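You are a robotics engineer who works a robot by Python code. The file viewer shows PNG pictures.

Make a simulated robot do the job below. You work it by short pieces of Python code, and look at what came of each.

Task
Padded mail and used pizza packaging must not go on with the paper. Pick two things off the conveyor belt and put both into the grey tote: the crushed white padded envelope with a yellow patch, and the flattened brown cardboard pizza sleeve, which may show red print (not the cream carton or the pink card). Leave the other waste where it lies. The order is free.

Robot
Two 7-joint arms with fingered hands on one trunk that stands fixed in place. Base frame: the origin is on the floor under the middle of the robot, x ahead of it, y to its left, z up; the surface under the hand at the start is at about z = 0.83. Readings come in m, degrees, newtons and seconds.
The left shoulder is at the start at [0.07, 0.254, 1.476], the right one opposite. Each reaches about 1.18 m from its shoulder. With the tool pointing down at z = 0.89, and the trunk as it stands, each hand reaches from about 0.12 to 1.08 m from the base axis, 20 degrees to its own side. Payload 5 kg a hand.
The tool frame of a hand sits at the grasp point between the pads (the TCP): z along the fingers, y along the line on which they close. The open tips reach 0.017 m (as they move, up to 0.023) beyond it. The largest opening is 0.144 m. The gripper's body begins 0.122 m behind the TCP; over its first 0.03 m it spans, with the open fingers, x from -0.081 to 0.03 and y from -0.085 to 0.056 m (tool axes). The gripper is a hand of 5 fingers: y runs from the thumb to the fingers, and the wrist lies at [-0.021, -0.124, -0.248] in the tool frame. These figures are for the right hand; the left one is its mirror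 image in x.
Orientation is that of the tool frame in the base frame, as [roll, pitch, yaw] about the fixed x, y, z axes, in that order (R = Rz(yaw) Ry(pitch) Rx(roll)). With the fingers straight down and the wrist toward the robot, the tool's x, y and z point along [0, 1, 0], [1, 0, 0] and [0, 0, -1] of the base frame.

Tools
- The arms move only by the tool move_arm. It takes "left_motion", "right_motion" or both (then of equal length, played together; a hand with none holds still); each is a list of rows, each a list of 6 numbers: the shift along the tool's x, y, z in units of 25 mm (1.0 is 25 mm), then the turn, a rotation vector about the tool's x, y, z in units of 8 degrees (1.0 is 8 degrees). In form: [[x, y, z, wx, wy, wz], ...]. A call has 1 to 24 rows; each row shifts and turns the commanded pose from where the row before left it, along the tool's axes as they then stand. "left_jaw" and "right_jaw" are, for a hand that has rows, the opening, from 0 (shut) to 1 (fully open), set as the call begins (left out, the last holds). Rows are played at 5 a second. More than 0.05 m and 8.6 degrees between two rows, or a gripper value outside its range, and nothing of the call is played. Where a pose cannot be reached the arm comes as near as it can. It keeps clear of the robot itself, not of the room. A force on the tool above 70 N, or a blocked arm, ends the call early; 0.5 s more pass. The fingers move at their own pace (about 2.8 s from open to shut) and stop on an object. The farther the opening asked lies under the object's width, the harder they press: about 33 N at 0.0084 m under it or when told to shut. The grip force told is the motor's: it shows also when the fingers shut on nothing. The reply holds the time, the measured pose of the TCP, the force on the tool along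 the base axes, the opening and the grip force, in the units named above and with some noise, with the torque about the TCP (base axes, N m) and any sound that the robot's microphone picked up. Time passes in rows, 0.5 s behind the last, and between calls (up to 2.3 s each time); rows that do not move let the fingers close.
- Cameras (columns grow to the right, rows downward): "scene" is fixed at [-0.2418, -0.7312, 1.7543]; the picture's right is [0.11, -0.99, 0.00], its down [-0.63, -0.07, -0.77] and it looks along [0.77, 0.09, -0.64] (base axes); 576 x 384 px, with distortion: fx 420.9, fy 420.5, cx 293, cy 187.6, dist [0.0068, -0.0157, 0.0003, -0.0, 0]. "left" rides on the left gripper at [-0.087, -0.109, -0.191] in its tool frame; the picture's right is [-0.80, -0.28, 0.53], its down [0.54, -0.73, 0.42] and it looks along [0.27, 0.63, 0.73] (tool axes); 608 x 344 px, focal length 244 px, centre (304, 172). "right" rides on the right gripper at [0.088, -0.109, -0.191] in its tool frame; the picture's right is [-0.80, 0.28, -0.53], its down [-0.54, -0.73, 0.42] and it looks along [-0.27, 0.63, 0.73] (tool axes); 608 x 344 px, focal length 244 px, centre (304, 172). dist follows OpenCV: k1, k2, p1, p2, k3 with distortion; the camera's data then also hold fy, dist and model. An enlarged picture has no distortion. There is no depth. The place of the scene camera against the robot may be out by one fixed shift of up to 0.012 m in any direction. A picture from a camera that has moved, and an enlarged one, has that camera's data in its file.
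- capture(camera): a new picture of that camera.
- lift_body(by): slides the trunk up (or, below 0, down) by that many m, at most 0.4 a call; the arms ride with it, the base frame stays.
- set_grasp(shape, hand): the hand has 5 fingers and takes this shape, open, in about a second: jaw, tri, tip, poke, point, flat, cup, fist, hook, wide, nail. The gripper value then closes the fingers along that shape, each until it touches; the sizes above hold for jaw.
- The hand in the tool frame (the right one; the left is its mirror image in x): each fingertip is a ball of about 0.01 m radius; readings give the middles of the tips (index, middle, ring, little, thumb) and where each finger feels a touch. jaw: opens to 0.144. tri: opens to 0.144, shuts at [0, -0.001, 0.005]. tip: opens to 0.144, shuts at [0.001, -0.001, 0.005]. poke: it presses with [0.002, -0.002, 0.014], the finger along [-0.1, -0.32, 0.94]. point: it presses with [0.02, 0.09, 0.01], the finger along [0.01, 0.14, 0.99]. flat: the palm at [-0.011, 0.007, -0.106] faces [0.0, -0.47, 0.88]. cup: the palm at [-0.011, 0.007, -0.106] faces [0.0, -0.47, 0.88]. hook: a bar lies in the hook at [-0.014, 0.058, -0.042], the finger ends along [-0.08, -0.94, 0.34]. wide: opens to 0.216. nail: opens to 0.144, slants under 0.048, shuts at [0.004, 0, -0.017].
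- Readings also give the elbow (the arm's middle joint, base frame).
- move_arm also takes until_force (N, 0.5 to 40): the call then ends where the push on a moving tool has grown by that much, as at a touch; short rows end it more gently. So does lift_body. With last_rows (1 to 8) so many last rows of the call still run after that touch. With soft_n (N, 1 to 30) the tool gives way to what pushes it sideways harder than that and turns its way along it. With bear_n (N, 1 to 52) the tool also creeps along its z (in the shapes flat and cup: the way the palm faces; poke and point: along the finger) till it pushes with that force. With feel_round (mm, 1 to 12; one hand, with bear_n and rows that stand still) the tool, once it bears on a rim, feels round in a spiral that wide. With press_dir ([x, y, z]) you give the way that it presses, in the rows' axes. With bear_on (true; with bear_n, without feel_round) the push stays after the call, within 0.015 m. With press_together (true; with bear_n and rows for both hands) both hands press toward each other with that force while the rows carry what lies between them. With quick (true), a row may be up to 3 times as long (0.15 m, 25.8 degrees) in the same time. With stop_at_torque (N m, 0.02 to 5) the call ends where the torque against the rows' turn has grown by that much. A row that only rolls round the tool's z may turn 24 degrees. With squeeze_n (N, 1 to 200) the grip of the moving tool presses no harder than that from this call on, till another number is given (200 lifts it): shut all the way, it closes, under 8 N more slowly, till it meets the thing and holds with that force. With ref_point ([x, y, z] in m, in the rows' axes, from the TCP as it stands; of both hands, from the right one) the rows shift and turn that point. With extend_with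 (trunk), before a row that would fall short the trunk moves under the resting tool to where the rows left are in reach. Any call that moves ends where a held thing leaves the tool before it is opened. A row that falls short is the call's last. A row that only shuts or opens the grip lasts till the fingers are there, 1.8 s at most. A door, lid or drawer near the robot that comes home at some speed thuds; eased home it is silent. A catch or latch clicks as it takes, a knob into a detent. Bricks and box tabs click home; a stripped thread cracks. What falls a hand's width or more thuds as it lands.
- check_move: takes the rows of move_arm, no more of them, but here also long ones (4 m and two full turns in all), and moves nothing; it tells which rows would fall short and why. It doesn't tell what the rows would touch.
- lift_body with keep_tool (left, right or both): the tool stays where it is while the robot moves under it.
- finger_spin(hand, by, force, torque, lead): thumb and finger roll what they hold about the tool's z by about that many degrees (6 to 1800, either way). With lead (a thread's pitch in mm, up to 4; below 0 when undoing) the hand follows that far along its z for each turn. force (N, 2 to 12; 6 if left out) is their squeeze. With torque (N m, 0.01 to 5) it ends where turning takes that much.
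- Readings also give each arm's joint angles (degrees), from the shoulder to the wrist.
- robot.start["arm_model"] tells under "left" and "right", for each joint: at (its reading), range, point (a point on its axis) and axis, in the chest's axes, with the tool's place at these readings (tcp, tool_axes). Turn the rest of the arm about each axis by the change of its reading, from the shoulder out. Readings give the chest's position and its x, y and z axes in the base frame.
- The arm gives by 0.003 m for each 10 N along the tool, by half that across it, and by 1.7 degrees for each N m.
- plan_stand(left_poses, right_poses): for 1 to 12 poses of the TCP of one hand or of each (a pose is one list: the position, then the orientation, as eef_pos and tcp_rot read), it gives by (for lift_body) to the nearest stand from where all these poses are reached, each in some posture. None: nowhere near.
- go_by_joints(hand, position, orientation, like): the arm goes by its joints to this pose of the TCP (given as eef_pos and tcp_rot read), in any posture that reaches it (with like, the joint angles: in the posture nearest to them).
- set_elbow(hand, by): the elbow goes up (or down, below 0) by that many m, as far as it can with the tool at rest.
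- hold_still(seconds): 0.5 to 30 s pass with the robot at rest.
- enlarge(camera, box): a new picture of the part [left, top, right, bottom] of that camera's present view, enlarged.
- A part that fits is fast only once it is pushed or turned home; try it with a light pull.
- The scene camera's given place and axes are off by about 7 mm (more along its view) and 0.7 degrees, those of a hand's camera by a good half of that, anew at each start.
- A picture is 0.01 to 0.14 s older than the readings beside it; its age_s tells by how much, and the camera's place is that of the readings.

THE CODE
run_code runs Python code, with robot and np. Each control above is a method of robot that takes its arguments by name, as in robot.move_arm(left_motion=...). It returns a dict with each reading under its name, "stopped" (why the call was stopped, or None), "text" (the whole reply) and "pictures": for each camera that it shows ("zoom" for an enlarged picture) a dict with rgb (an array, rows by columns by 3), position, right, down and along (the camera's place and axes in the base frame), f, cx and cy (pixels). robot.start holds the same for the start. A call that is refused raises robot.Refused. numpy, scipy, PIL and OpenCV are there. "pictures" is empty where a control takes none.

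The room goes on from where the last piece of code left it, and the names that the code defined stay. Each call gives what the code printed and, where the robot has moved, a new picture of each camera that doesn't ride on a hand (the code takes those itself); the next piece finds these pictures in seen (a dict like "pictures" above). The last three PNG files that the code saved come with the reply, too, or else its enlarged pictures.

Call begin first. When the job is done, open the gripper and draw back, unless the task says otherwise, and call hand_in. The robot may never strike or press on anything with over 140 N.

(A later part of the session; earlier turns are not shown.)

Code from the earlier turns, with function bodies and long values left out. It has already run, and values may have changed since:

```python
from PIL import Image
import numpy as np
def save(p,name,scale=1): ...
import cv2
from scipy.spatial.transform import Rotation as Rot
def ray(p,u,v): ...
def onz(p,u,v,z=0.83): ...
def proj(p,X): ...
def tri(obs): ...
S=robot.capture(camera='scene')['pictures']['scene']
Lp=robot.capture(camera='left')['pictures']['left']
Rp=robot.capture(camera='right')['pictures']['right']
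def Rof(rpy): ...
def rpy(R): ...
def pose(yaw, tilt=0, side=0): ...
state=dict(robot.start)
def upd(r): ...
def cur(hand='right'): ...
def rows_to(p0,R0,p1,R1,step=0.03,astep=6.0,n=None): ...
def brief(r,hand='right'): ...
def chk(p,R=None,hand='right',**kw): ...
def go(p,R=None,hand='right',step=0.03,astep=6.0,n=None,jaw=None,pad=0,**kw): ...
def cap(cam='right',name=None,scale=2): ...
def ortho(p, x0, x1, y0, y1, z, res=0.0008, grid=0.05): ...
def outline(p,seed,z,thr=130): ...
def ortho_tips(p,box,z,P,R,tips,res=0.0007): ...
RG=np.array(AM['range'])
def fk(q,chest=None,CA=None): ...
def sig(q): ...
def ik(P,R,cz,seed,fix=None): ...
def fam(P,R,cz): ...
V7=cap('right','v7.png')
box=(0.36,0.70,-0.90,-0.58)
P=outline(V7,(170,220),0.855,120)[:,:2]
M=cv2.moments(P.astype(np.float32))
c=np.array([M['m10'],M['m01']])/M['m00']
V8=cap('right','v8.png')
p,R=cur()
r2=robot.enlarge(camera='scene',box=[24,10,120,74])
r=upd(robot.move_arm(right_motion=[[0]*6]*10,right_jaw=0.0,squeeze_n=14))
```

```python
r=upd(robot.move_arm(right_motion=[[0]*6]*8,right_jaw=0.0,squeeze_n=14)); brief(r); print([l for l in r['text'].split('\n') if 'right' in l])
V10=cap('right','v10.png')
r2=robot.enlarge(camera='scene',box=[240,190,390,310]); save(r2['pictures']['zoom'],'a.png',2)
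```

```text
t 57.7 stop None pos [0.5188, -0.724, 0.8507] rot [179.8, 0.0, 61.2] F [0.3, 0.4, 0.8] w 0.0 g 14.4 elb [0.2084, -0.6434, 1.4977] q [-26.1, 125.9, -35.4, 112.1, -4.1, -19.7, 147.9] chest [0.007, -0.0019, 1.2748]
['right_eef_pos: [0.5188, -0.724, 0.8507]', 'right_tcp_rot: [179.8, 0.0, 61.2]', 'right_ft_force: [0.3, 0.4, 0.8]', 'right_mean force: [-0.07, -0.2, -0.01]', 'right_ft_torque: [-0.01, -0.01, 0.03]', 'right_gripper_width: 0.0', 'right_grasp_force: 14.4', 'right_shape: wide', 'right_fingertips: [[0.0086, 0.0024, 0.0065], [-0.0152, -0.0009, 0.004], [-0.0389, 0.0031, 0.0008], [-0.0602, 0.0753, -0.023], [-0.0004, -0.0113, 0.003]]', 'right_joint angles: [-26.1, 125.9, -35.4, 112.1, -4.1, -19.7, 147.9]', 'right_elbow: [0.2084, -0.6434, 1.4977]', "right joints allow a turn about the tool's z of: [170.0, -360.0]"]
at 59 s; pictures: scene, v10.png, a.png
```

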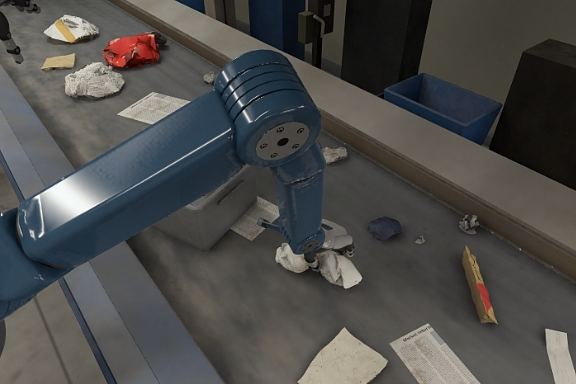

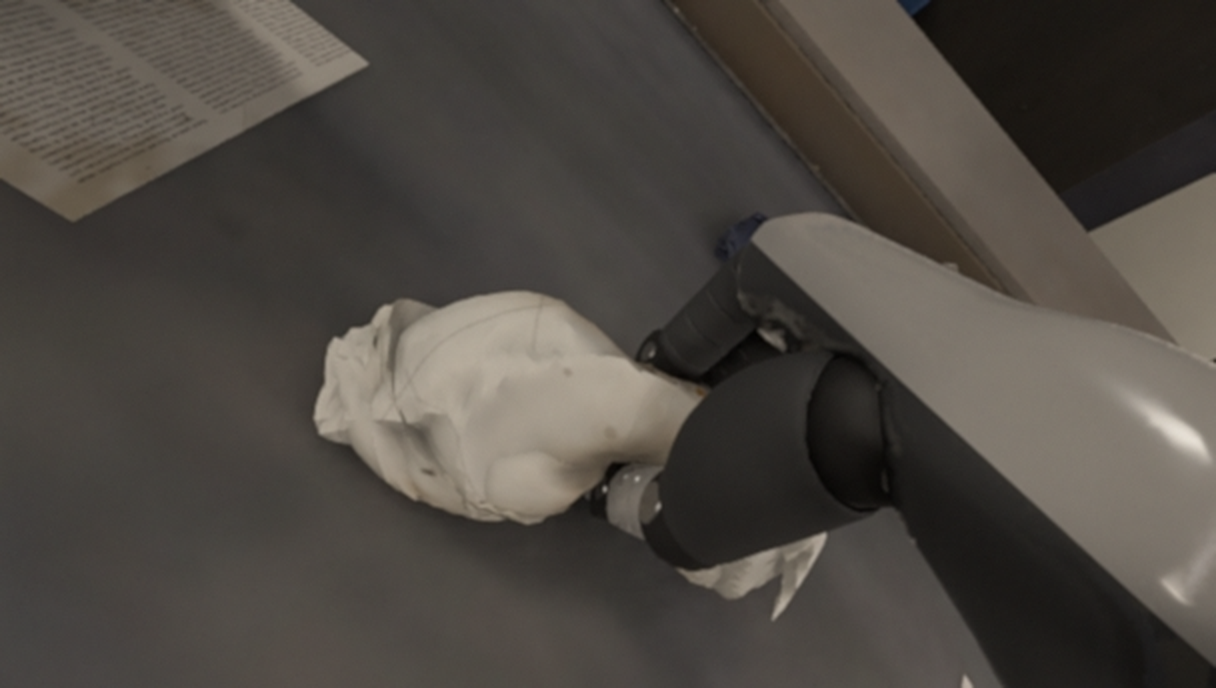

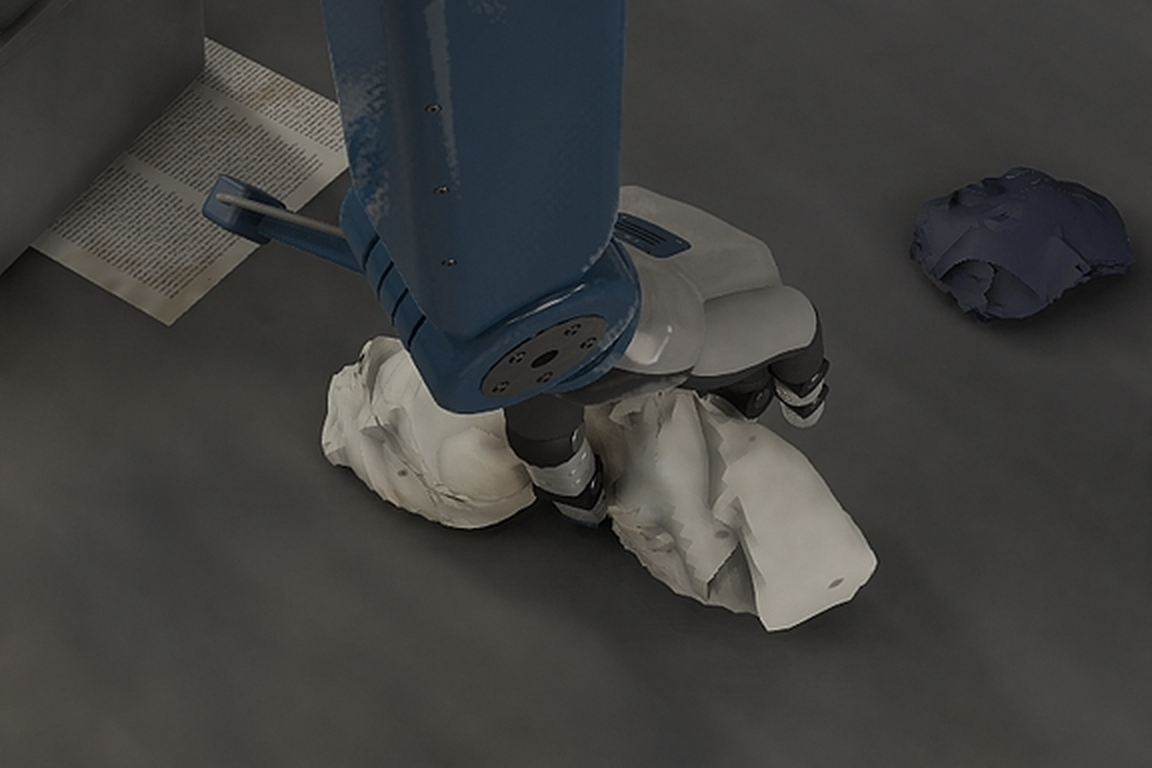

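```python
r=upd(robot.lift_body(by=0.05)); brief(r); print(r['right_fingertips'])
V11=cap('right','v11.png')
r2=robot.enlarge(camera='scene',box=[240,180,390,300]); save(r2['pictures']['zoom'],'a.png',2)
```

```text
t 62.0 stop None pos [0.5179, -0.7245, 0.8999] rot [179.8, 0.0, 61.2] F [-0.1, -0.2, 0.1] w 0.0 g 13.9 elb [0.2093, -0.6437, 1.5415] q [-25.8, 126.2, -35.6, 112.2, -4.3, -19.5, 148.2] chest [0.0078, -0.0029, 1.3202]
[[0.0086, 0.0024, 0.0065], [-0.0152, -0.0009, 0.004], [-0.0385, 0.0029, 0.0], [-0.0595, 0.0572, -0.0161], [0.0005, -0.0095, 0.0029]]
at 62 s; pictures: scene, v11.png, a.png
```

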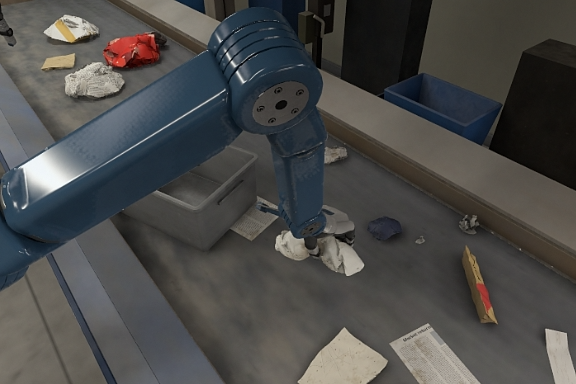

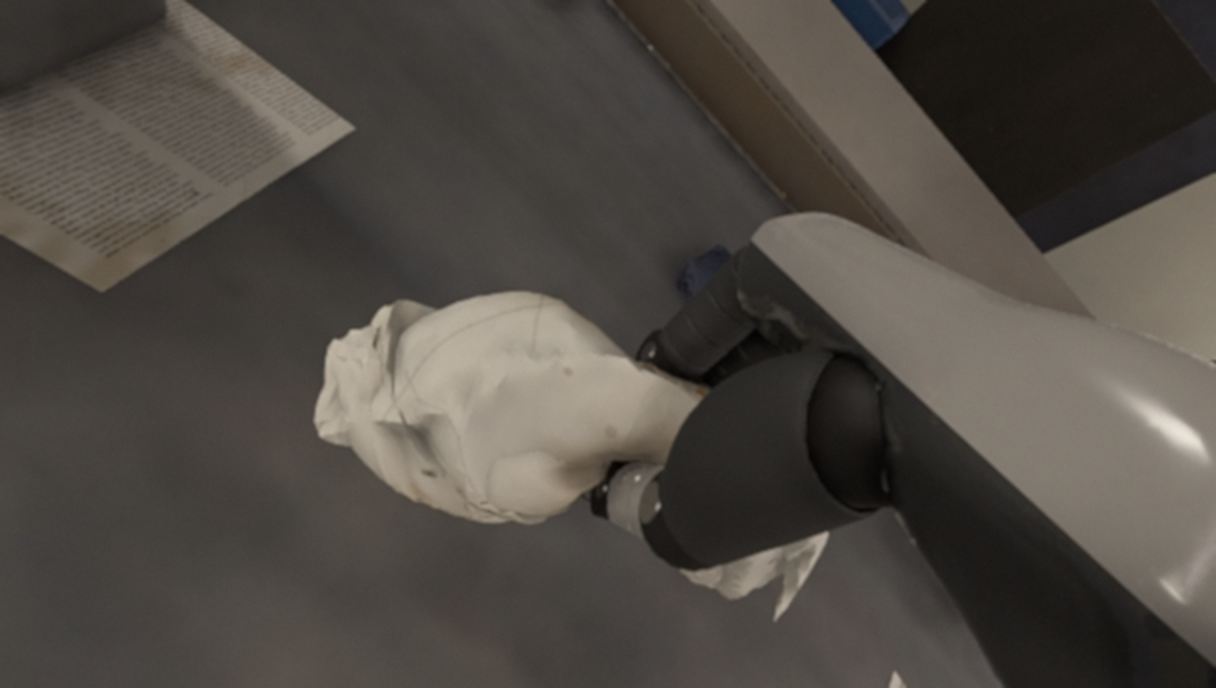

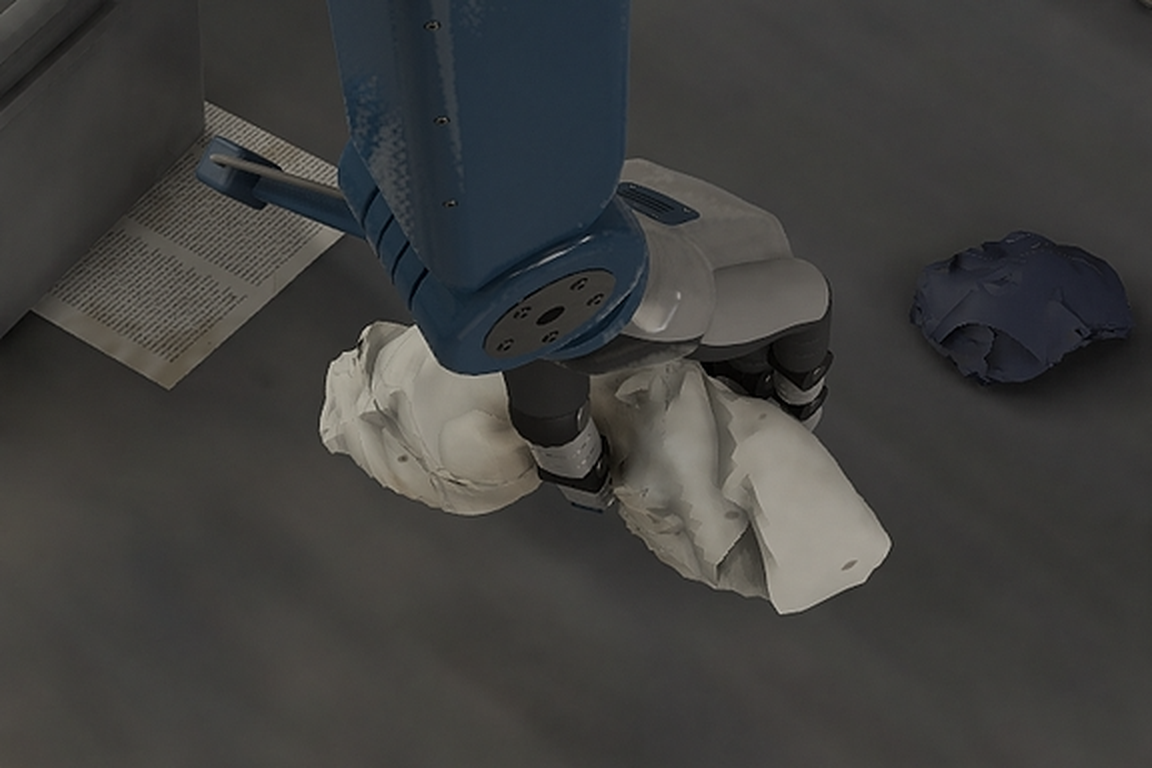

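```python
r=upd(robot.lift_body(by=0.26)); brief(r)
for z in (0.99,1.01):
    print(z,[onz(Rp,u/2,v/2,z) for u,v in ((240,377),(505,265),(318,10))],[onz(Lp,u/2,v/2,z) for u,v in ((830,325),(880,660))])
    print([onz(S,u/2,v/2,z) for u,v in ((393,420),(515,308),(330,250),(197,331))])
print('floor',[onz(Rp,u/2,v/2,0.835) for u,v in ((303,126),(90,158),(250,430))],[onz(Lp,u/2,v/2,0.835) for u,v in ((868,388),(912,640))])
chk([0.60,-0.50,1.17],pose(65))
chk([0.745,-0.28,1.16],pose(65))
V12=cap('right','v12.png')
```

```text
t 66.3 stop None pos [0.5186, -0.7255, 1.1591] rot [179.8, 0.1, 61.2] F [-0.8, 0.2, -0.6] w 0.0 g 14.3 elb [0.2074, -0.642, 1.8019] q [-25.8, 126.2, -35.8, 112.4, -4.5, -19.6, 148.4] chest [0.0073, -0.0034, 1.5806]
0.99 [array([ 0.5435, -0.3952,  0.99  ]), array([ 0.8083, -0.5208,  0.99  ]), array([ 0.983, -0.16 ,  0.99 ])] [array([ 0.9697, -0.1685,  0.99  ]), array([ 0.6972, -0.0424,  0.99  ])]
[array([ 0.5575, -0.3813,  0.99  ]), array([ 0.834 , -0.4977,  0.99  ]), array([ 0.9719, -0.1465,  0.99  ]), array([ 0.7198, -0.0268,  0.99  ])]
1.01 [array([ 0.5373, -0.4003,  1.01  ]), array([ 0.7907, -0.5206,  1.01  ]), array([ 0.958 , -0.1752,  1.01  ])] [array([ 0.9587, -0.1661,  1.01  ]), array([ 0.6973, -0.0451,  1.01  ])]
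[array([ 0.5366, -0.3904,  1.01  ]), array([ 0.8058, -0.5039,  1.01  ]), array([ 0.9401, -0.1618,  1.01  ]), array([ 0.6946, -0.0453,  1.01  ])]
floor [array([ 0.9451, -0.1789,  0.835 ]), array([ 0.7262, -0.0849,  0.835 ]), array([ 0.5482, -0.399 ,  0.835 ])] [array([ 0.9508, -0.1751,  0.835 ]), array([ 0.7027, -0.0595,  0.835 ])]
8 every row is in reach
right fingertips at the last pose, as now bent (base frame): [[0.606, -0.491, 1.166], [0.592, -0.511, 1.168], [0.586, -0.535, 1.172], [0.626, -0.576, 1.188], [0.591, -0.494, 1.169]]
17 every row is in reach
right fingertips at the last pose, as now bent (base frame): [[0.751, -0.271, 1.156], [0.737, -0.291, 1.158], [0.731, -0.314, 1.162], [0.771, -0.356, 1.178], [0.735, -0.273, 1.159]]
at 67 s; pictures: scene, v12.png
```

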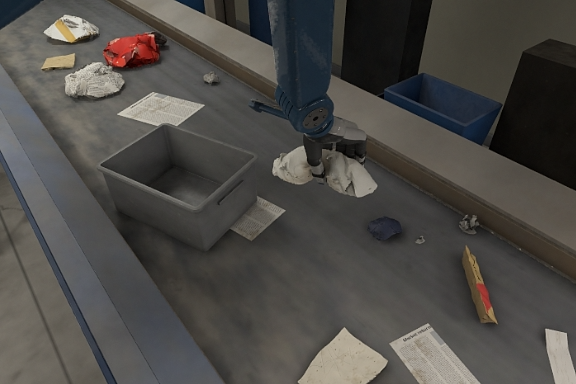

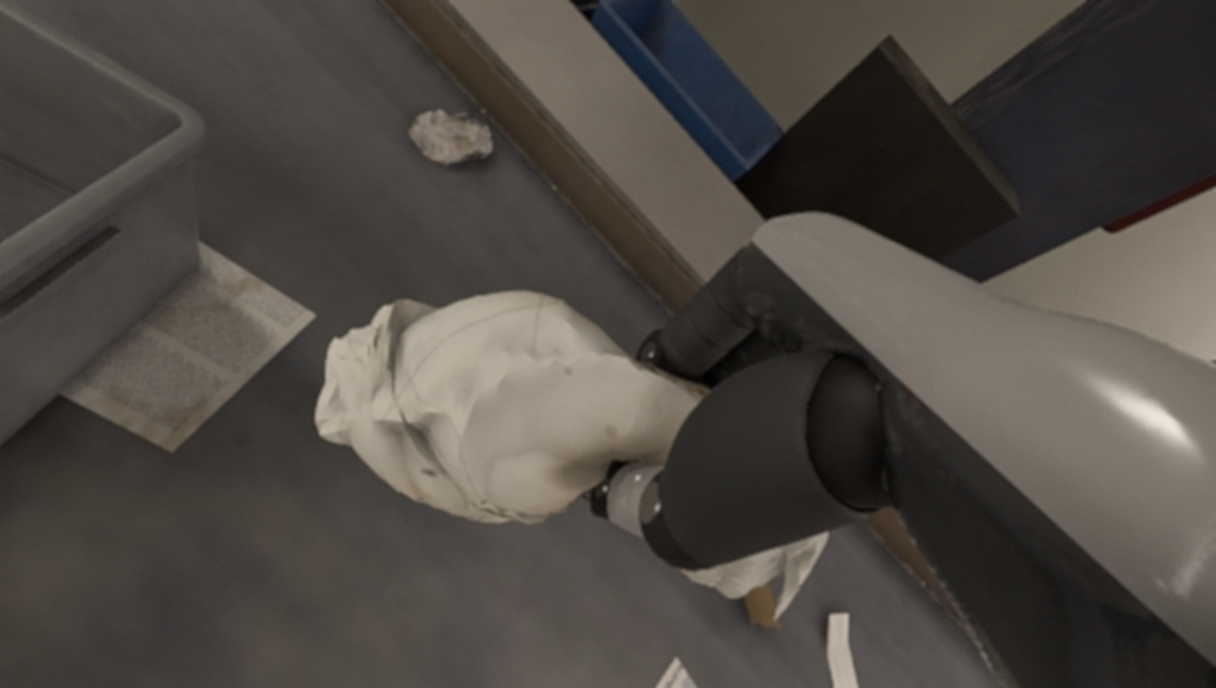

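```python
r=go([0.60,-0.55,1.17],pose(64),step=0.015)
if not r.get('stopped'): r=go([0.75,-0.283,1.16],pose(66),step=0.015)
print([l for l in r['text'].split('\n') if 'right' in l][-3:])
V13=cap('right','v13.png')
```

```text
t 72.3 stop stopped in row 10 (right hand): the arm was blocked; the commanded pose is now the measured one pos [0.5735, -0.5981, 1.1766] rot [179.7, 0.2, 63.6] F [0.7, -0.9, 3.5] w 0.0 g 14.4 elb [0.2635, -0.6142, 1.8107] q [-33.8, 131.0, -20.1, 119.0, 14.3, -27.7, 136.7] chest [0.0024, 0.0088, 1.5817]
clock: 72.3
left_eef_pos: [0.8781, 0.1625, 1.6449]
left_tcp_rot: [145.2, 0.3, 89.9]
left_ft_force: [0.4, 0.1, -0.1]
left_ft_torque: [0.0, -0.03, 0.02]
left_gripper_width: 0.1437
left_grasp_force: 0.0
left_shape: jaw
left_fingertips: [[-0.0091, 0.0813, 0.0046], [0.0163, 0.0825, 0.006], [0.0383, 0.0827, -0.0003], [0.0612, 0.0798, -0.0265], [0.001, -0.0827, 0.0027]]
left_joint angles: [71.1, 26.1, -36.8, 105.7, 20.2, -88.5, 39.5]
left_elbow: [0.4855, 0.4394, 1.4693]
right_eef_pos: [0.5735, -0.5981, 1.1766]
right_tcp_rot: [179.7, 0.2, 63.6]
right_ft_force: [0.7, -0.9, 3.5]
right_ft_torque: [-0.05, 0.08, 0.03]
right_gripper_width: 0.0
right_grasp_force: 14.4
right_shape: wide
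right_fingertips: [[0.0086, 0.0024, 0.0065], [-0.0152, -0.0009, 0.004], [-0.0385, 0.0029, 0.0], [-0.0594, 0.0569, -0.0172], [0.0, -0.0101, 0.0023]]
right_joint angles: [-33.8, 131.0, -20.1, 119.0, 14.3, -27.7, 136.7]
right_elbow: [0.2635, -0.6142, 1.8107]
right joints allow a turn about the tool's z of: [150.0, -360.0]
the right forearm leant on something, up to 57 N
trunk travel left (down, up): [-0.68, 0.26]
chest position: [0.0024, 0.0088, 1.5817]
chest axes: [[1.0, 0.0021, -0.0014], [-0.0021, 1.0, -0.0055], [0.0014, 0.0055, 1.0]]
hardest press of base, trunk or arm so far: 57 N
stops so far: 1
stopped in row 10 (right hand): the arm was blocked; the commanded pose is now the measured one
["right joints allow a turn about the tool's z of: [150.0, -360.0]", 'the right forearm leant on something, up to 57 N', 'stopped in row 10 (right hand): the arm was blocked; the commanded pose is now the measured one']
at 73 s; hardest press of base, trunk or arm so far: 57 N; pictures: scene, v13.png
```

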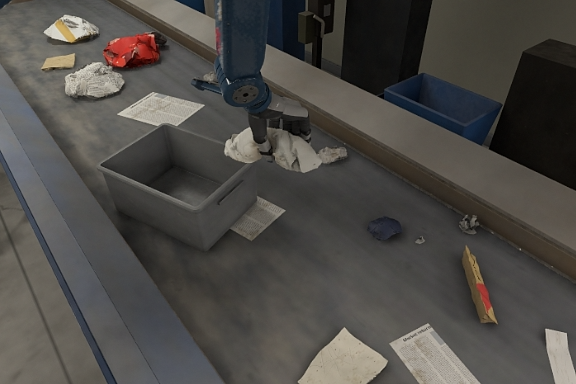

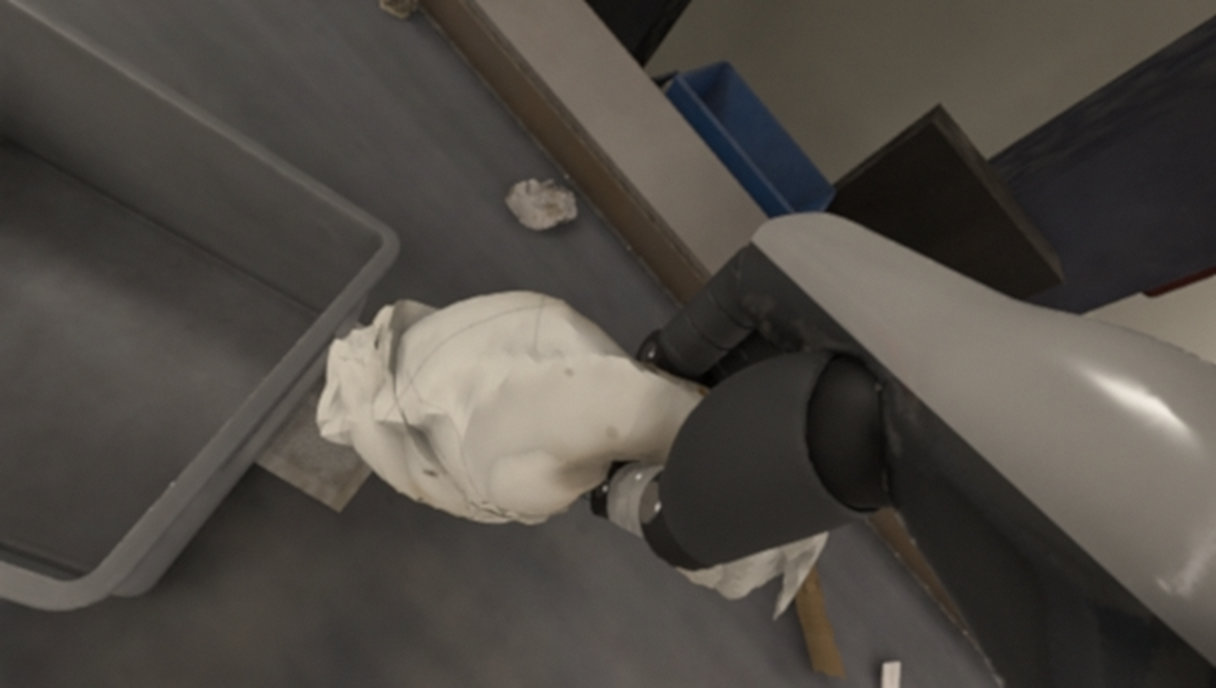

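```python
r=go([0.545,-0.665,1.16],pose(62),step=0.012)
print([l for l in r['text'].split('\n')][-7:])
r=upd(robot.lift_body(by=-0.04)); brief(r)
print([l for l in r['text'].split('\n')][-7:])
L1=cap('left','l1.png'); print({k:v for k,v in L1.items() if k!='rgb'})
```

```text
t 77.5 stop None pos [0.5431, -0.6701, 1.1565] rot [-179.6, -0.1, 62.1] F [0.0, 0.3, 0.6] w 0.0 g 13.8 elb [0.219, -0.6457, 1.7969] q [-28.4, 125.5, -27.9, 115.5, 10.3, -23.8, 134.5] chest [0.0075, -0.0039, 1.5829]
["right joints allow a turn about the tool's z of: [170.0, -360.0]", 'the right forearm leant on something, up to 53 N', 'trunk travel left (down, up): [-0.679, 0.261]', 'chest position: [0.0075, -0.0039, 1.5829]', 'chest axes: [[1.0, -0.0002, -0.0047], [0.0002, 1.0, 0.0022], [0.0047, -0.0022, 1.0]]', 'hardest press of base, trunk or arm so far: 57 N', 'stops so far: 1']
t 78.8 stop None pos [0.5432, -0.6702, 1.1177] rot [-179.5, -0.1, 62.1] F [0.1, -0.2, 0.2] w 0.0 g 14.0 elb [0.2225, -0.6422, 1.7573] q [-28.8, 125.3, -27.8, 115.2, 10.0, -23.8, 134.8] chest [0.0071, -0.0025, 1.5438]
['right_joint angles: [-28.8, 125.3, -27.8, 115.2, 10.0, -23.8, 134.8]', 'right_elbow: [0.2225, -0.6422, 1.7573]', 'trunk travel left (down, up): [-0.639, 0.301]', 'chest position: [0.0071, -0.0025, 1.5438]', 'chest axes: [[1.0, 0.0, -0.0048], [0.0, 1.0, 0.0019], [0.0048, -0.0019, 1.0]]', 'hardest press of base, trunk or arm so far: 57 N', 'stops so far: 1']
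{'position': array([0.6774, 0.066 , 1.7002]), 'right': array([ 0.0701, -0.7959, -0.6014]), 'down': array([-0.35  ,  0.5449, -0.762 ]), 'along': array([ 0.9341,  0.264 , -0.2404]), 'f': 244.4, 'cx': 304.0, 'cy': 172.0, 'age_s': 0.048}
at 79 s; hardest press of base, trunk or arm so far: 57 N; pictures: scene, l1.png
```

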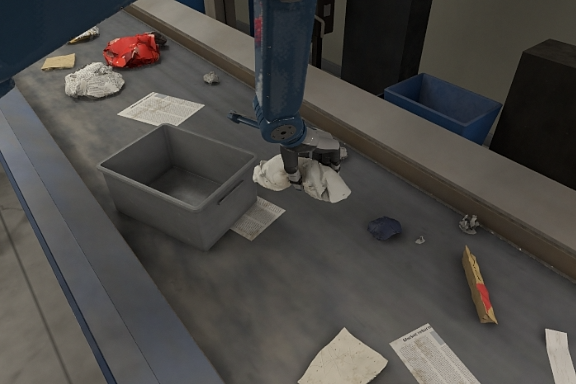

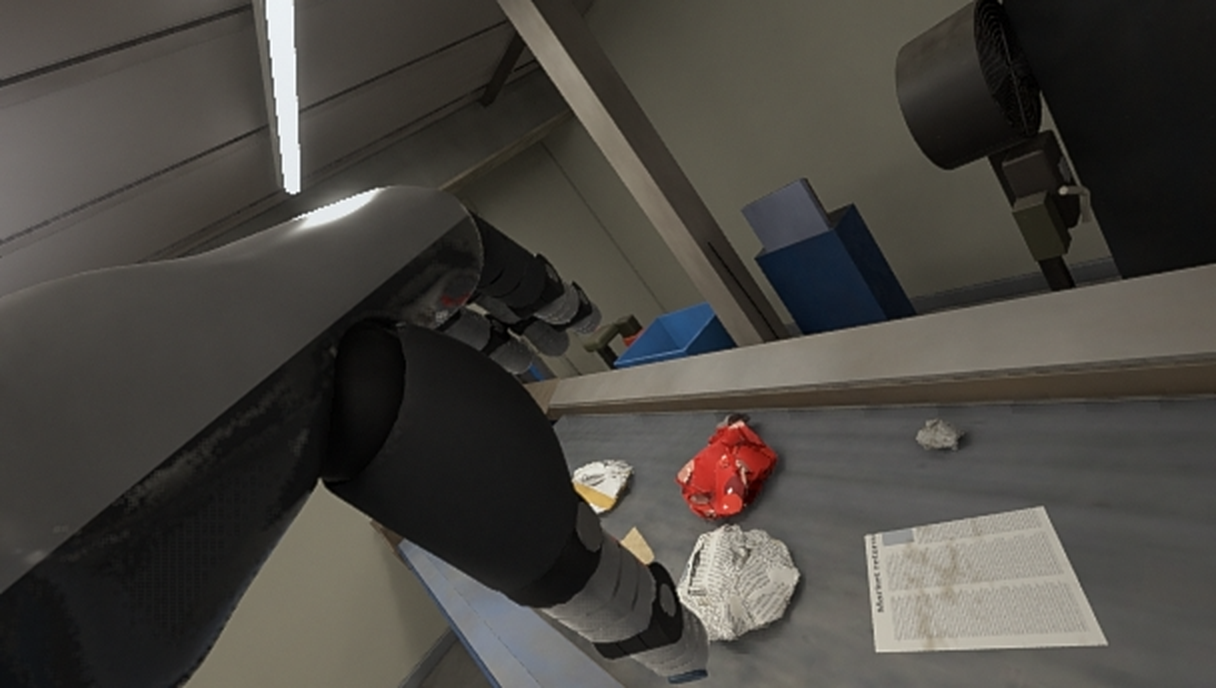

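```python
def Rzy(z,y):
    z=np.array(z,float);z/=np.linalg.norm(z);y=np.array(y,float);y-=z*(y@z);y/=np.linalg.norm(y)
    return Rot.from_matrix(np.array([np.cross(y,z),y,z]).T)
print(cur('left')[0])
print([ray(L1,u/2,v/2)[1] for u,v in ((283,0),(292,190))])
Rl1=Rzy([0.5,-0.85,-0.15],[0,0,1])
chk([0.80,0.05,1.40],Rl1,hand='left')
Rl2=Rzy([0.1,-1,-0.05],[0,0,1])
chk([0.66,0.0,1.38],Rl2,hand='left')
```

```text
[0.8761 0.1516 1.605 ]
[array([0.8146, 0.2943, 0.4998]), array([0.8111, 0.4927, 0.3154])]
13 every row is in reach
left fingertips at the last pose, as now bent (base frame): [[0.802, 0.03, 1.479], [0.825, 0.041, 1.48], [0.842, 0.058, 1.482], [0.847, 0.093, 1.483], [0.797, 0.057, 1.318]]
17 every row is in reach
left fingertips at the last pose, as now bent (base frame): [[0.653, -0.011, 1.461], [0.678, -0.009, 1.462], [0.701, -0.001, 1.463], [0.72, 0.028, 1.461], [0.661, 0.0, 1.297]]
at 81 s; hardest press of base, trunk or arm so far: 57 N; pictures: scene
```

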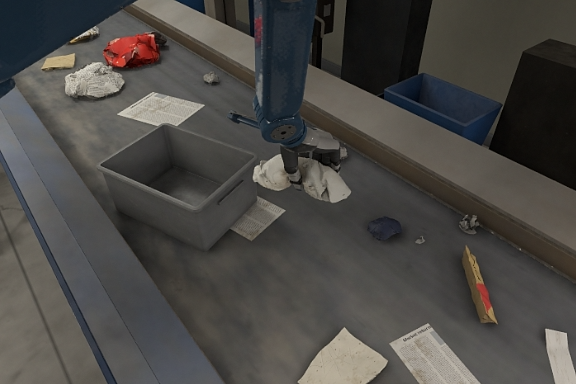

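```python
r=go([0.80,0.05,1.40],Rl1,hand='left',step=0.02,astep=5)
L2=cap('left','l2.png')
if not r.get('stopped'):
    r=go([0.66,0.0,1.38],Rl2,hand='left',step=0.02,astep=5)
    L3=cap('left','l3.png')
```

```text
t 85.7 stop None pos [0.8012, 0.0502, 1.3973] rot [98.8, -0.1, 30.5] F [0.2, 0.6, 0.0] w 0.1437 g 0.0 elb [0.3399, 0.5633, 1.318] q [46.9, 44.7, -57.8, 96.7, 31.0, 30.7, 34.3] chest [0.008, -0.0013, 1.5433]
t 88.4 stop None pos [0.6606, -0.0031, 1.384] rot [92.6, 0.1, 5.7] F [-0.7, 1.5, 0.1] w 0.1437 g 0.0 elb [0.3481, 0.5574, 1.321] q [48.9, 44.6, -67.7, 98.5, 23.2, 50.9, 47.7] chest [0.0075, -0.0016, 1.5433]
at 89 s; hardest press of base, trunk or arm so far: 57 N; pictures: scene, l2.png, l3.png
```

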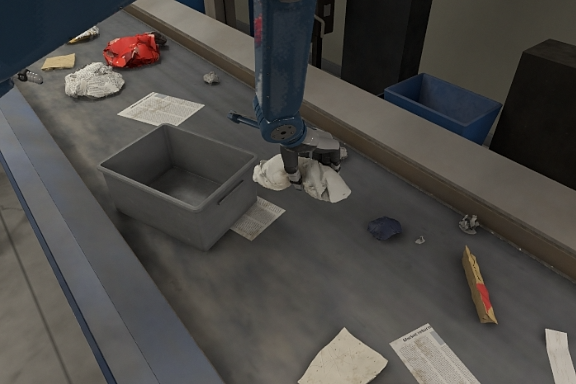

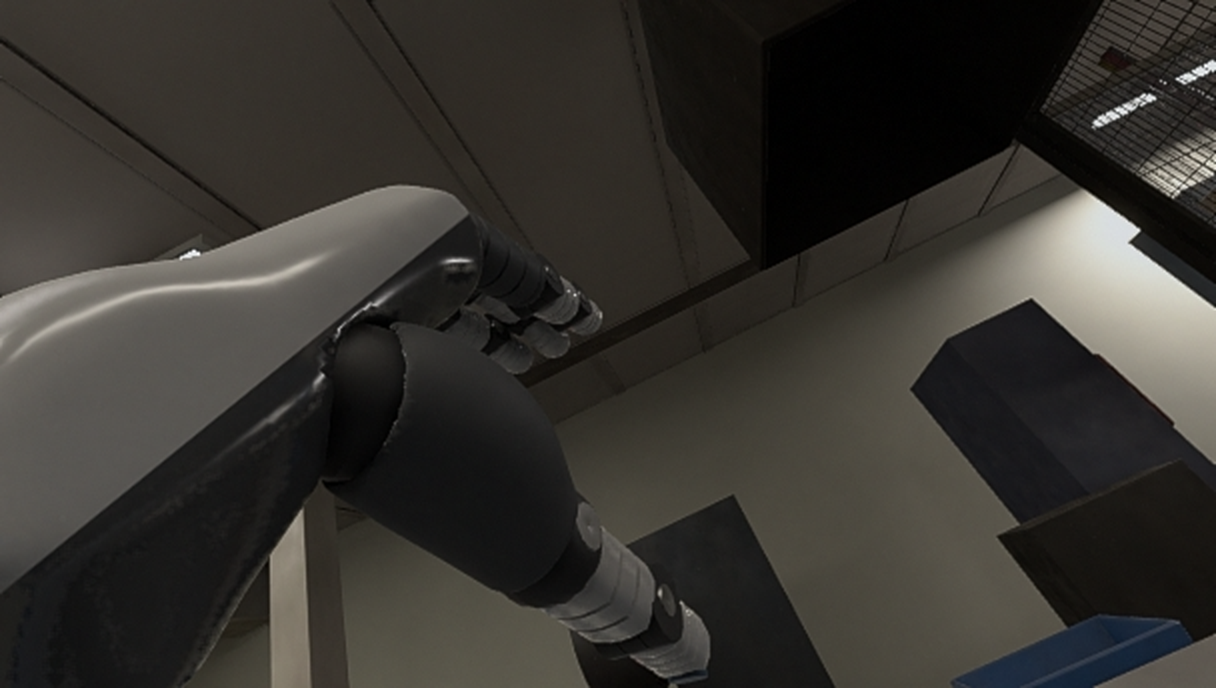

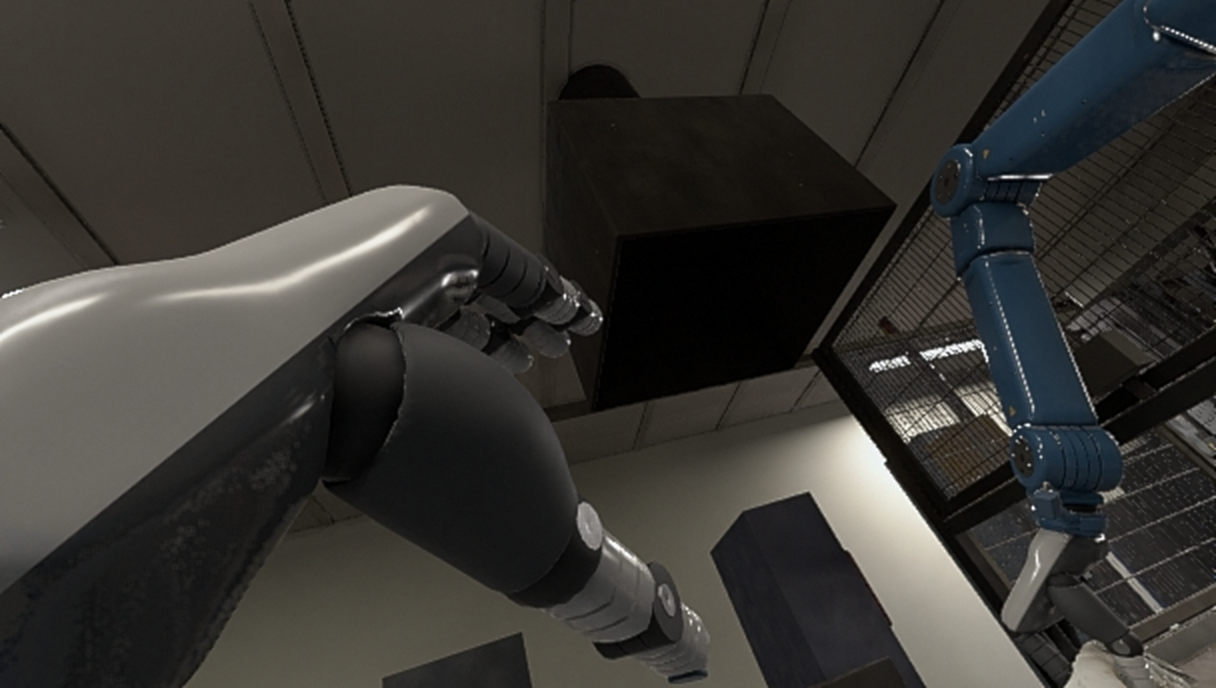

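```python
A,e=tri([(L2,765/2,42/2),(L3,619/2,237/2)]);print(A,e)
B,e=tri([(L2,762/2,268/2),(L3,593/2,411/2)]);print(B,e)
D,e=tri([(L2,1012/2,148/2),(L3,800/2,362/2)]);print(D,e)
for z in (1.70,1.75,1.80,A[2]):
    print(z,[onz(L3,u/2,v/2,z) for u,v in ((619,237),(593,411),(800,362),(895,206))])
print(proj(L3,state['right_elbow'])*2)
```

```text
[ 0.6809 -0.2436  1.7643] [0.0003, 0.0003]
[ 0.9765 -0.5383  1.7656] [0.0023, 0.0023]
[ 0.6454 -1.0196  1.8281] [0.0081, 0.0081]
1.7 [array([ 0.6639, -0.1859,  1.7   ]), array([ 0.9213, -0.443 ,  1.7   ]), array([ 0.6194, -0.7246,  1.7   ]), array([ 0.3819, -0.4709,  1.7   ])]
1.75 [array([ 0.677 , -0.2305,  1.75  ]), array([ 0.9654, -0.5185,  1.75  ]), array([ 0.6272, -0.8339,  1.75  ]), array([ 0.3611, -0.5497,  1.75  ])]
1.8 [array([ 0.6902, -0.2751,  1.8   ]), array([ 1.0094, -0.5939,  1.8   ]), array([ 0.635 , -0.9432,  1.8   ]), array([ 0.3403, -0.6285,  1.8   ])]
1.7643258723864332 [array([ 0.6808, -0.2432,  1.7643]), array([ 0.978 , -0.5401,  1.7643]), array([ 0.6294, -0.8652,  1.7643]), array([ 0.3551, -0.5723,  1.7643])]
[987.0117 177.324 ]
at 89 s; hardest press of base, trunk or arm so far: 57 N; pictures: none, as the robot has not moved
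```

```python
print('fence corner',tri([(L2,1020/2,135/2),(L3,815/2,355/2)]))
def fam2(P,R,cz,N=40):
    rng=np.random.default_rng(1);sol=[]
    for k in range(N):
        q,e=ik(np.array(P),R,cz,rng.uniform(RG[:,0],RG[:,1])*np.array([.8,1,.8,1,.7,.7,.8]))
        if e<1e-3:
            el=fk(q,[0.008,-0.005,cz])[2][3]
            sol.append((el[2],q,el))
    sol.sort(key=lambda s:s[0]);last=[]
    for z,q,el in sol:
        if q[6]<-10 or any(np.abs(q-o).max()<12 for o in last): continue
        last.append(q);print('  ',q.round(0),'elbow',el.round(2),'sig',round(sig(q),3))
print('now');fam2(*cur(),1.543)
print('tote');fam2([0.75,-0.283,1.12],pose(66),1.543)
```

```text
fence corner (array([ 0.6253, -1.5099,  2.0441]), [0.0079, 0.0079])
now
   [ -2.  28.  35. 114.  25. -89.   7.] elbow [ 0.08 -0.49  1.14] sig 0.172
   [-34.  66.  27. 114.  43. -62.  46.] elbow [-0.   -0.69  1.38] sig 0.117
   [ 63.  97. -89. 114.  44. -44.  70.] elbow [ 0.05 -0.72  1.56] sig 0.091
   [ 45.  98. -74. 114.  43. -43.  72.] elbow [ 0.06 -0.72  1.57] sig 0.086
   [ 32.  98. -62. 114.  43. -41.  75.] elbow [ 0.06 -0.72  1.58] sig 0.082
   [100.   1. 123. 114. 137.  61.  72.] elbow [ 0.53 -0.29  1.61] sig 0.127
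   [ 13. 101. -46. 114.  41. -38.  79.] elbow [ 0.08 -0.72  1.61] sig 0.075
   [ -3. 105. -35. 114.  39. -35.  87.] elbow [ 0.1  -0.71  1.64] sig 0.069
   [-21. 116. -27. 114.  28. -27. 109.] elbow [ 0.17 -0.68  1.71] sig 0.086
   [-38. 135. -28. 114.  -9. -23. 163.] elbow [ 0.29 -0.6   1.78] sig 0.123
   [-45. 144. -32. 114. 153.  27.  10.] elbow [ 0.35 -0.54  1.78] sig 0.107
tote
   [ 22.   9.  -7. 108.  -7. -97.  28.] elbow [ 0.27 -0.32  1.13] sig 0.194
   [ 25. -22.  18. 108. -30. -86.  -3.] elbow [ 0.28 -0.09  1.16] sig 0.178
   [ 31.  33. -32. 108.  14. -95.  56.] elbow [ 0.3  -0.49  1.21] sig 0.183
   [ 43.  44. -50. 108.  25. -90.  70.] elbow [ 0.33 -0.56  1.3 ] sig 0.18
   [ 57.  49. -69. 108.  32. -84.  81.] elbow [ 0.35 -0.59  1.37] sig 0.168
   [ 76.  51. -94. 108.  39. -77.  91.] elbow [ 0.38 -0.6   1.46] sig 0.153
   [ 111.   37. -143.  108.   49.  -55.  116.] elbow [ 0.44 -0.52  1.66] sig 0.114
   [-66. 147.  32. 108.  50. -51. 120.] elbow [ 0.45 -0.49  1.68] sig 0.108
at 89 s; hardest press of base, trunk or arm so far: 57 N; pictures: none, as the robot has not moved
```

```python
r=upd(robot.set_elbow(hand='right',by=-0.2)); brief(r); print(r['text'].split('\n')[-8:])
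L4=cap('left','l4.png')
```

```text
t 96.3 stop None pos [0.5452, -0.6701, 1.1171] rot [-179.5, 0.0, 62.1] F [0.2, -0.2, -1.1] w 0.0 g 13.7 elb [0.0404, -0.7221, 1.5594] q [58.8, 98.5, -85.3, 115.3, 44.0, -44.2, 69.9] chest [0.0065, -0.0023, 1.5391]
['right_fingertips: [[0.0089, 0.0039, 0.0052], [-0.0152, -0.0009, 0.004], [-0.0394, 0.0029, 0.0013], [-0.0611, 0.0579, -0.0164], [0.0004, -0.0083, 0.0025]]', 'right_joint angles: [58.8, 98.5, -85.3, 115.3, 44.0, -44.2, 69.9]', 'right_elbow: [0.0404, -0.7221, 1.5594]', 'trunk travel left (down, up): [-0.639, 0.301]', 'chest position: [0.0065, -0.0023, 1.5391]', 'chest axes: [[1.0, 0.0001, -0.0041], [-0.0001, 1.0, 0.0018], [0.0041, -0.0018, 1.0]]', 'hardest press of base, trunk or arm so far: 57 N', 'stops so far: 1']
at 97 s; hardest press of base, trunk or arm so far: 57 N; pictures: scene, l4.png
```

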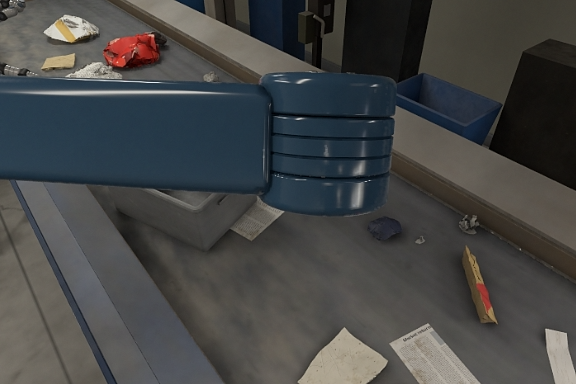

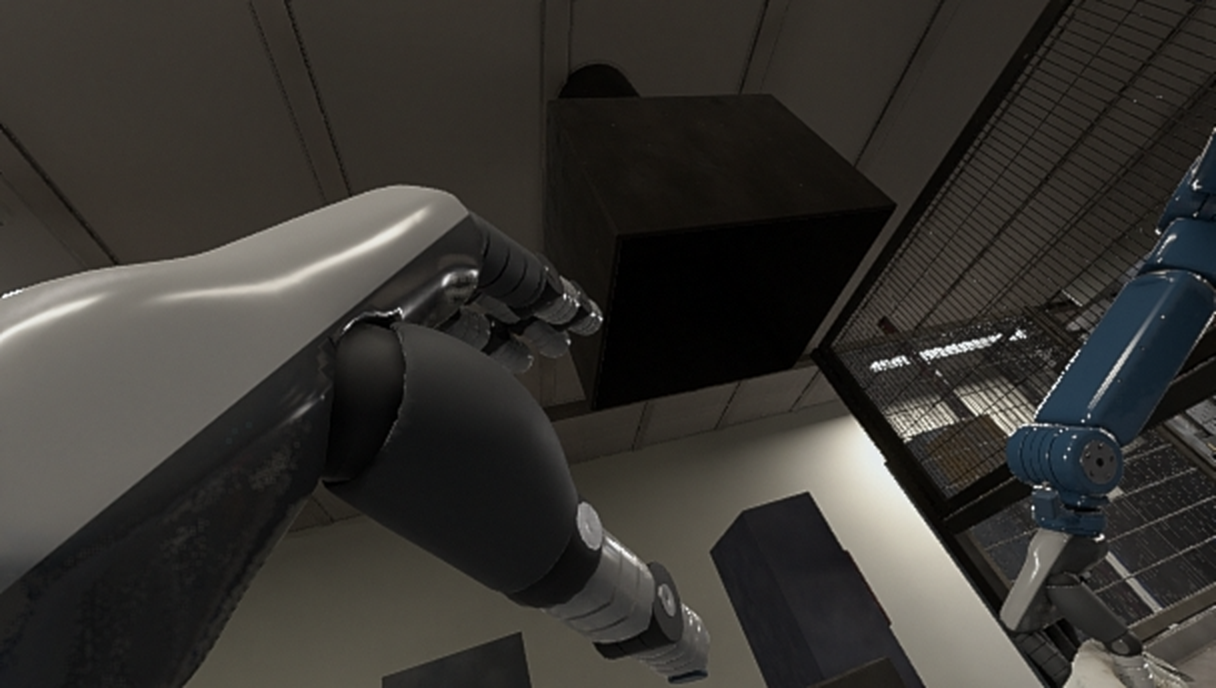

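```python
rr=chk([0.88,0.22,1.58],pose(90,35),hand='left')
r=go([0.88,0.22,1.58],pose(90,35),hand='left',step=0.02,astep=5)
def safe(r):
    el=np.array(r['right_elbow'])
    return (not r.get('stopped')) and el[2]<1.63 and 'leant' not in r['text']
for P,y in (([0.55,-0.66,1.15],62),([0.60,-0.565,1.15],63),([0.65,-0.47,1.15],64),([0.70,-0.375,1.15],65),([0.75,-0.283,1.15],66)):
    r=go(P,pose(y),step=0.015)
    if not safe(r): print(r['text']); break
V13=cap('right','v13.png')
```

```text
17 every row is in reach
left fingertips at the last pose, as now bent (base frame): [[0.948, 0.213, 1.622], [0.949, 0.238, 1.622], [0.947, 0.261, 1.627], [0.929, 0.283, 1.647], [0.812, 0.222, 1.529]]
t 103.2 stop None pos [0.8789, 0.2236, 1.5797] rot [145.3, -0.2, 90.2] F [0.6, -0.2, 0.0] w 0.1439 g 0.1 elb [0.4429, 0.5241, 1.4401] q [70.8, 37.9, -40.0, 108.4, 27.4, -82.2, 43.1] chest [0.0083, -0.003, 1.5414]
t 104.4 stop None pos [0.5489, -0.6613, 1.1498] rot [-179.8, -0.3, 61.7] F [0.1, 0.3, -0.1] w 0.0 g 14.3 elb [0.0349, -0.7205, 1.5684] q [59.7, 99.6, -82.5, 117.5, 46.6, -47.3, 68.7] chest [0.0072, -0.0038, 1.5411]
t 106.4 stop None pos [0.6011, -0.5656, 1.1502] rot [-179.7, 0.1, 62.9] F [-0.6, 0.1, 0.4] w 0.0 g 13.9 elb [0.1071, -0.7203, 1.5281] q [59.9, 89.5, -79.0, 120.9, 42.3, -59.2, 75.4] chest [0.0071, -0.0015, 1.5415]
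t 108.5 stop None pos [0.6499, -0.4696, 1.1487] rot [179.7, 0.0, 63.8] F [0.2, 0.0, 0.3] w 0.0 g 14.3 elb [0.1934, -0.7047, 1.4911] q [63.8, 77.5, -80.4, 121.3, 38.9, -69.8, 81.3] chest [0.0088, -0.0012, 1.5426]
t 110.7 stop None pos [0.6964, -0.3711, 1.151] rot [179.9, 0.0, 65.3] F [0.3, 0.7, 0.4] w 0.0 g 14.3 elb [0.2821, -0.662, 1.4539] q [66.9, 64.8, -80.9, 118.4, 38.5, -78.3, 84.2] chest [0.0094, -0.0004, 1.54]
t 112.6 stop None pos [0.7512, -0.2849, 1.1513] rot [179.8, 0.4, 66.1] F [0.4, 0.5, -0.4] w 0.0 g 13.8 elb [0.366, -0.6025, 1.4319] q [68.7, 52.1, -80.8, 111.2, 37.7, -83.5, 85.3] chest [0.0095, -0.0006, 1.5406]
at 113 s; hardest press of base, trunk or arm so far: 57 N; pictures: scene, v13.png
```

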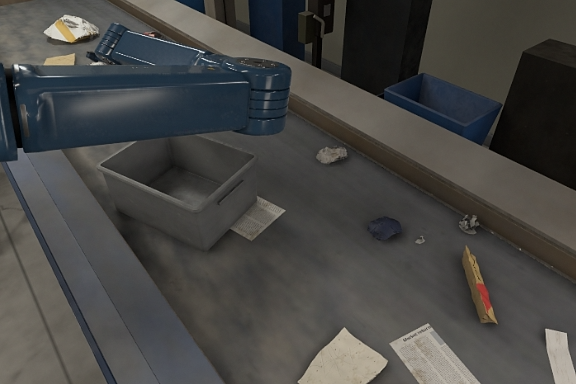

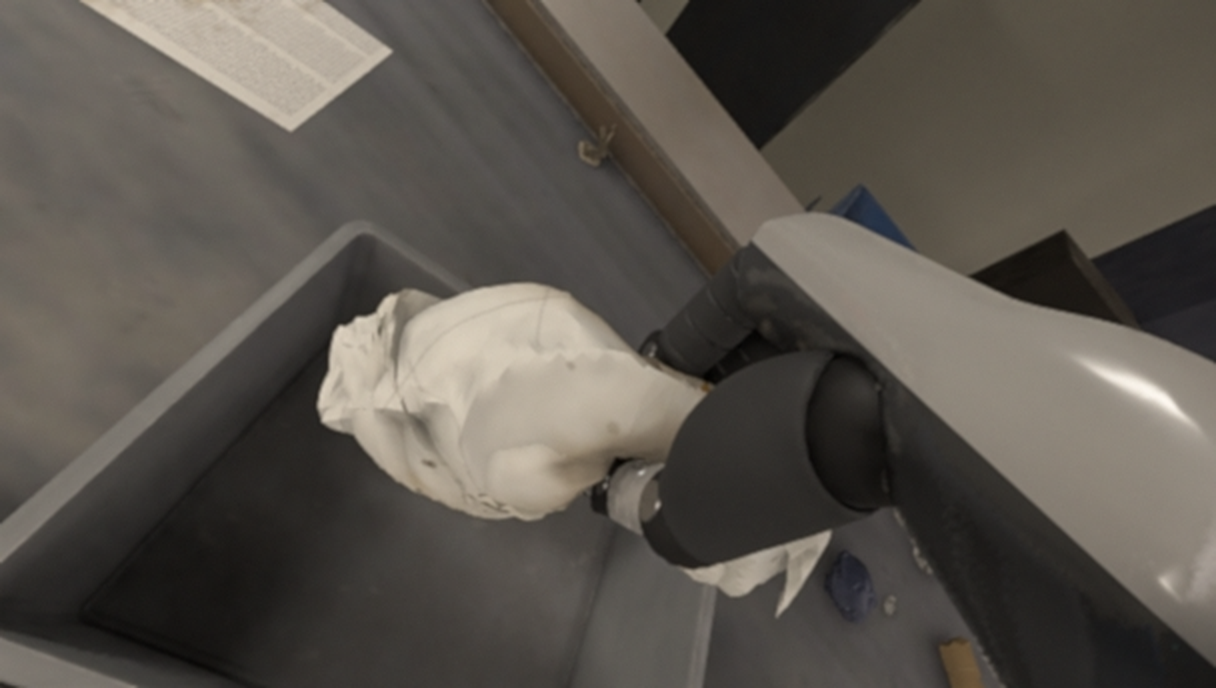

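```python
print('back corner',onz(V13,358/2,225/2,1.005),'floor left',onz(V13,80/2,618/2,0.835),'right rim',onz(V13,708/2,620/2,1.005))
r=upd(robot.lift_body(by=-0.11)); brief(r)
V14=cap('right','v14.png')
if safe(r):
    r=upd(robot.lift_body(by=-0.175,until_force=3)); brief(r); print(r['text'].split('\n')[-7:])
V15=cap('right','v15.png')
```

```text
back corner [ 0.9516 -0.1674  1.005 ] floor left [ 0.6976 -0.0642  0.835 ] right rim [ 0.6675 -0.47    1.005 ]
t 117.2 stop None pos [0.7509, -0.2861, 1.0437] rot [179.7, 0.2, 66.2] F [-0.2, -1.5, -0.1] w 0.0 g 14.4 elb [0.3633, -0.5988, 1.3261] q [69.2, 52.2, -81.6, 111.3, 37.7, -83.0, 85.7] chest [0.0075, -0.0004, 1.4315]
t 129.4 stop None pos [0.7506, -0.2848, 0.8667] rot [179.8, 0.2, 66.2] F [0.2, 0.2, -0.5] w 0.0 g 13.4 elb [0.367, -0.5969, 1.1512] q [69.3, 52.2, -81.7, 111.0, 37.8, -82.9, 85.6] chest [0.0075, -0.0006, 1.256]
['right_joint angles: [69.3, 52.2, -81.7, 111.0, 37.8, -82.9, 85.6]', 'right_elbow: [0.367, -0.5969, 1.1512]', 'trunk travel left (down, up): [-0.354, 0.586]', 'chest position: [0.0075, -0.0006, 1.256]', 'chest axes: [[1.0, 0.0, -0.0059], [0.0, 1.0, 0.0004], [0.0059, -0.0004, 1.0]]', 'hardest press of base, trunk or arm so far: 57 N', 'stops so far: 1']
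at 129 s; hardest press of base, trunk or arm so far: 57 N; pictures: scene, v14.png, v15.png
```

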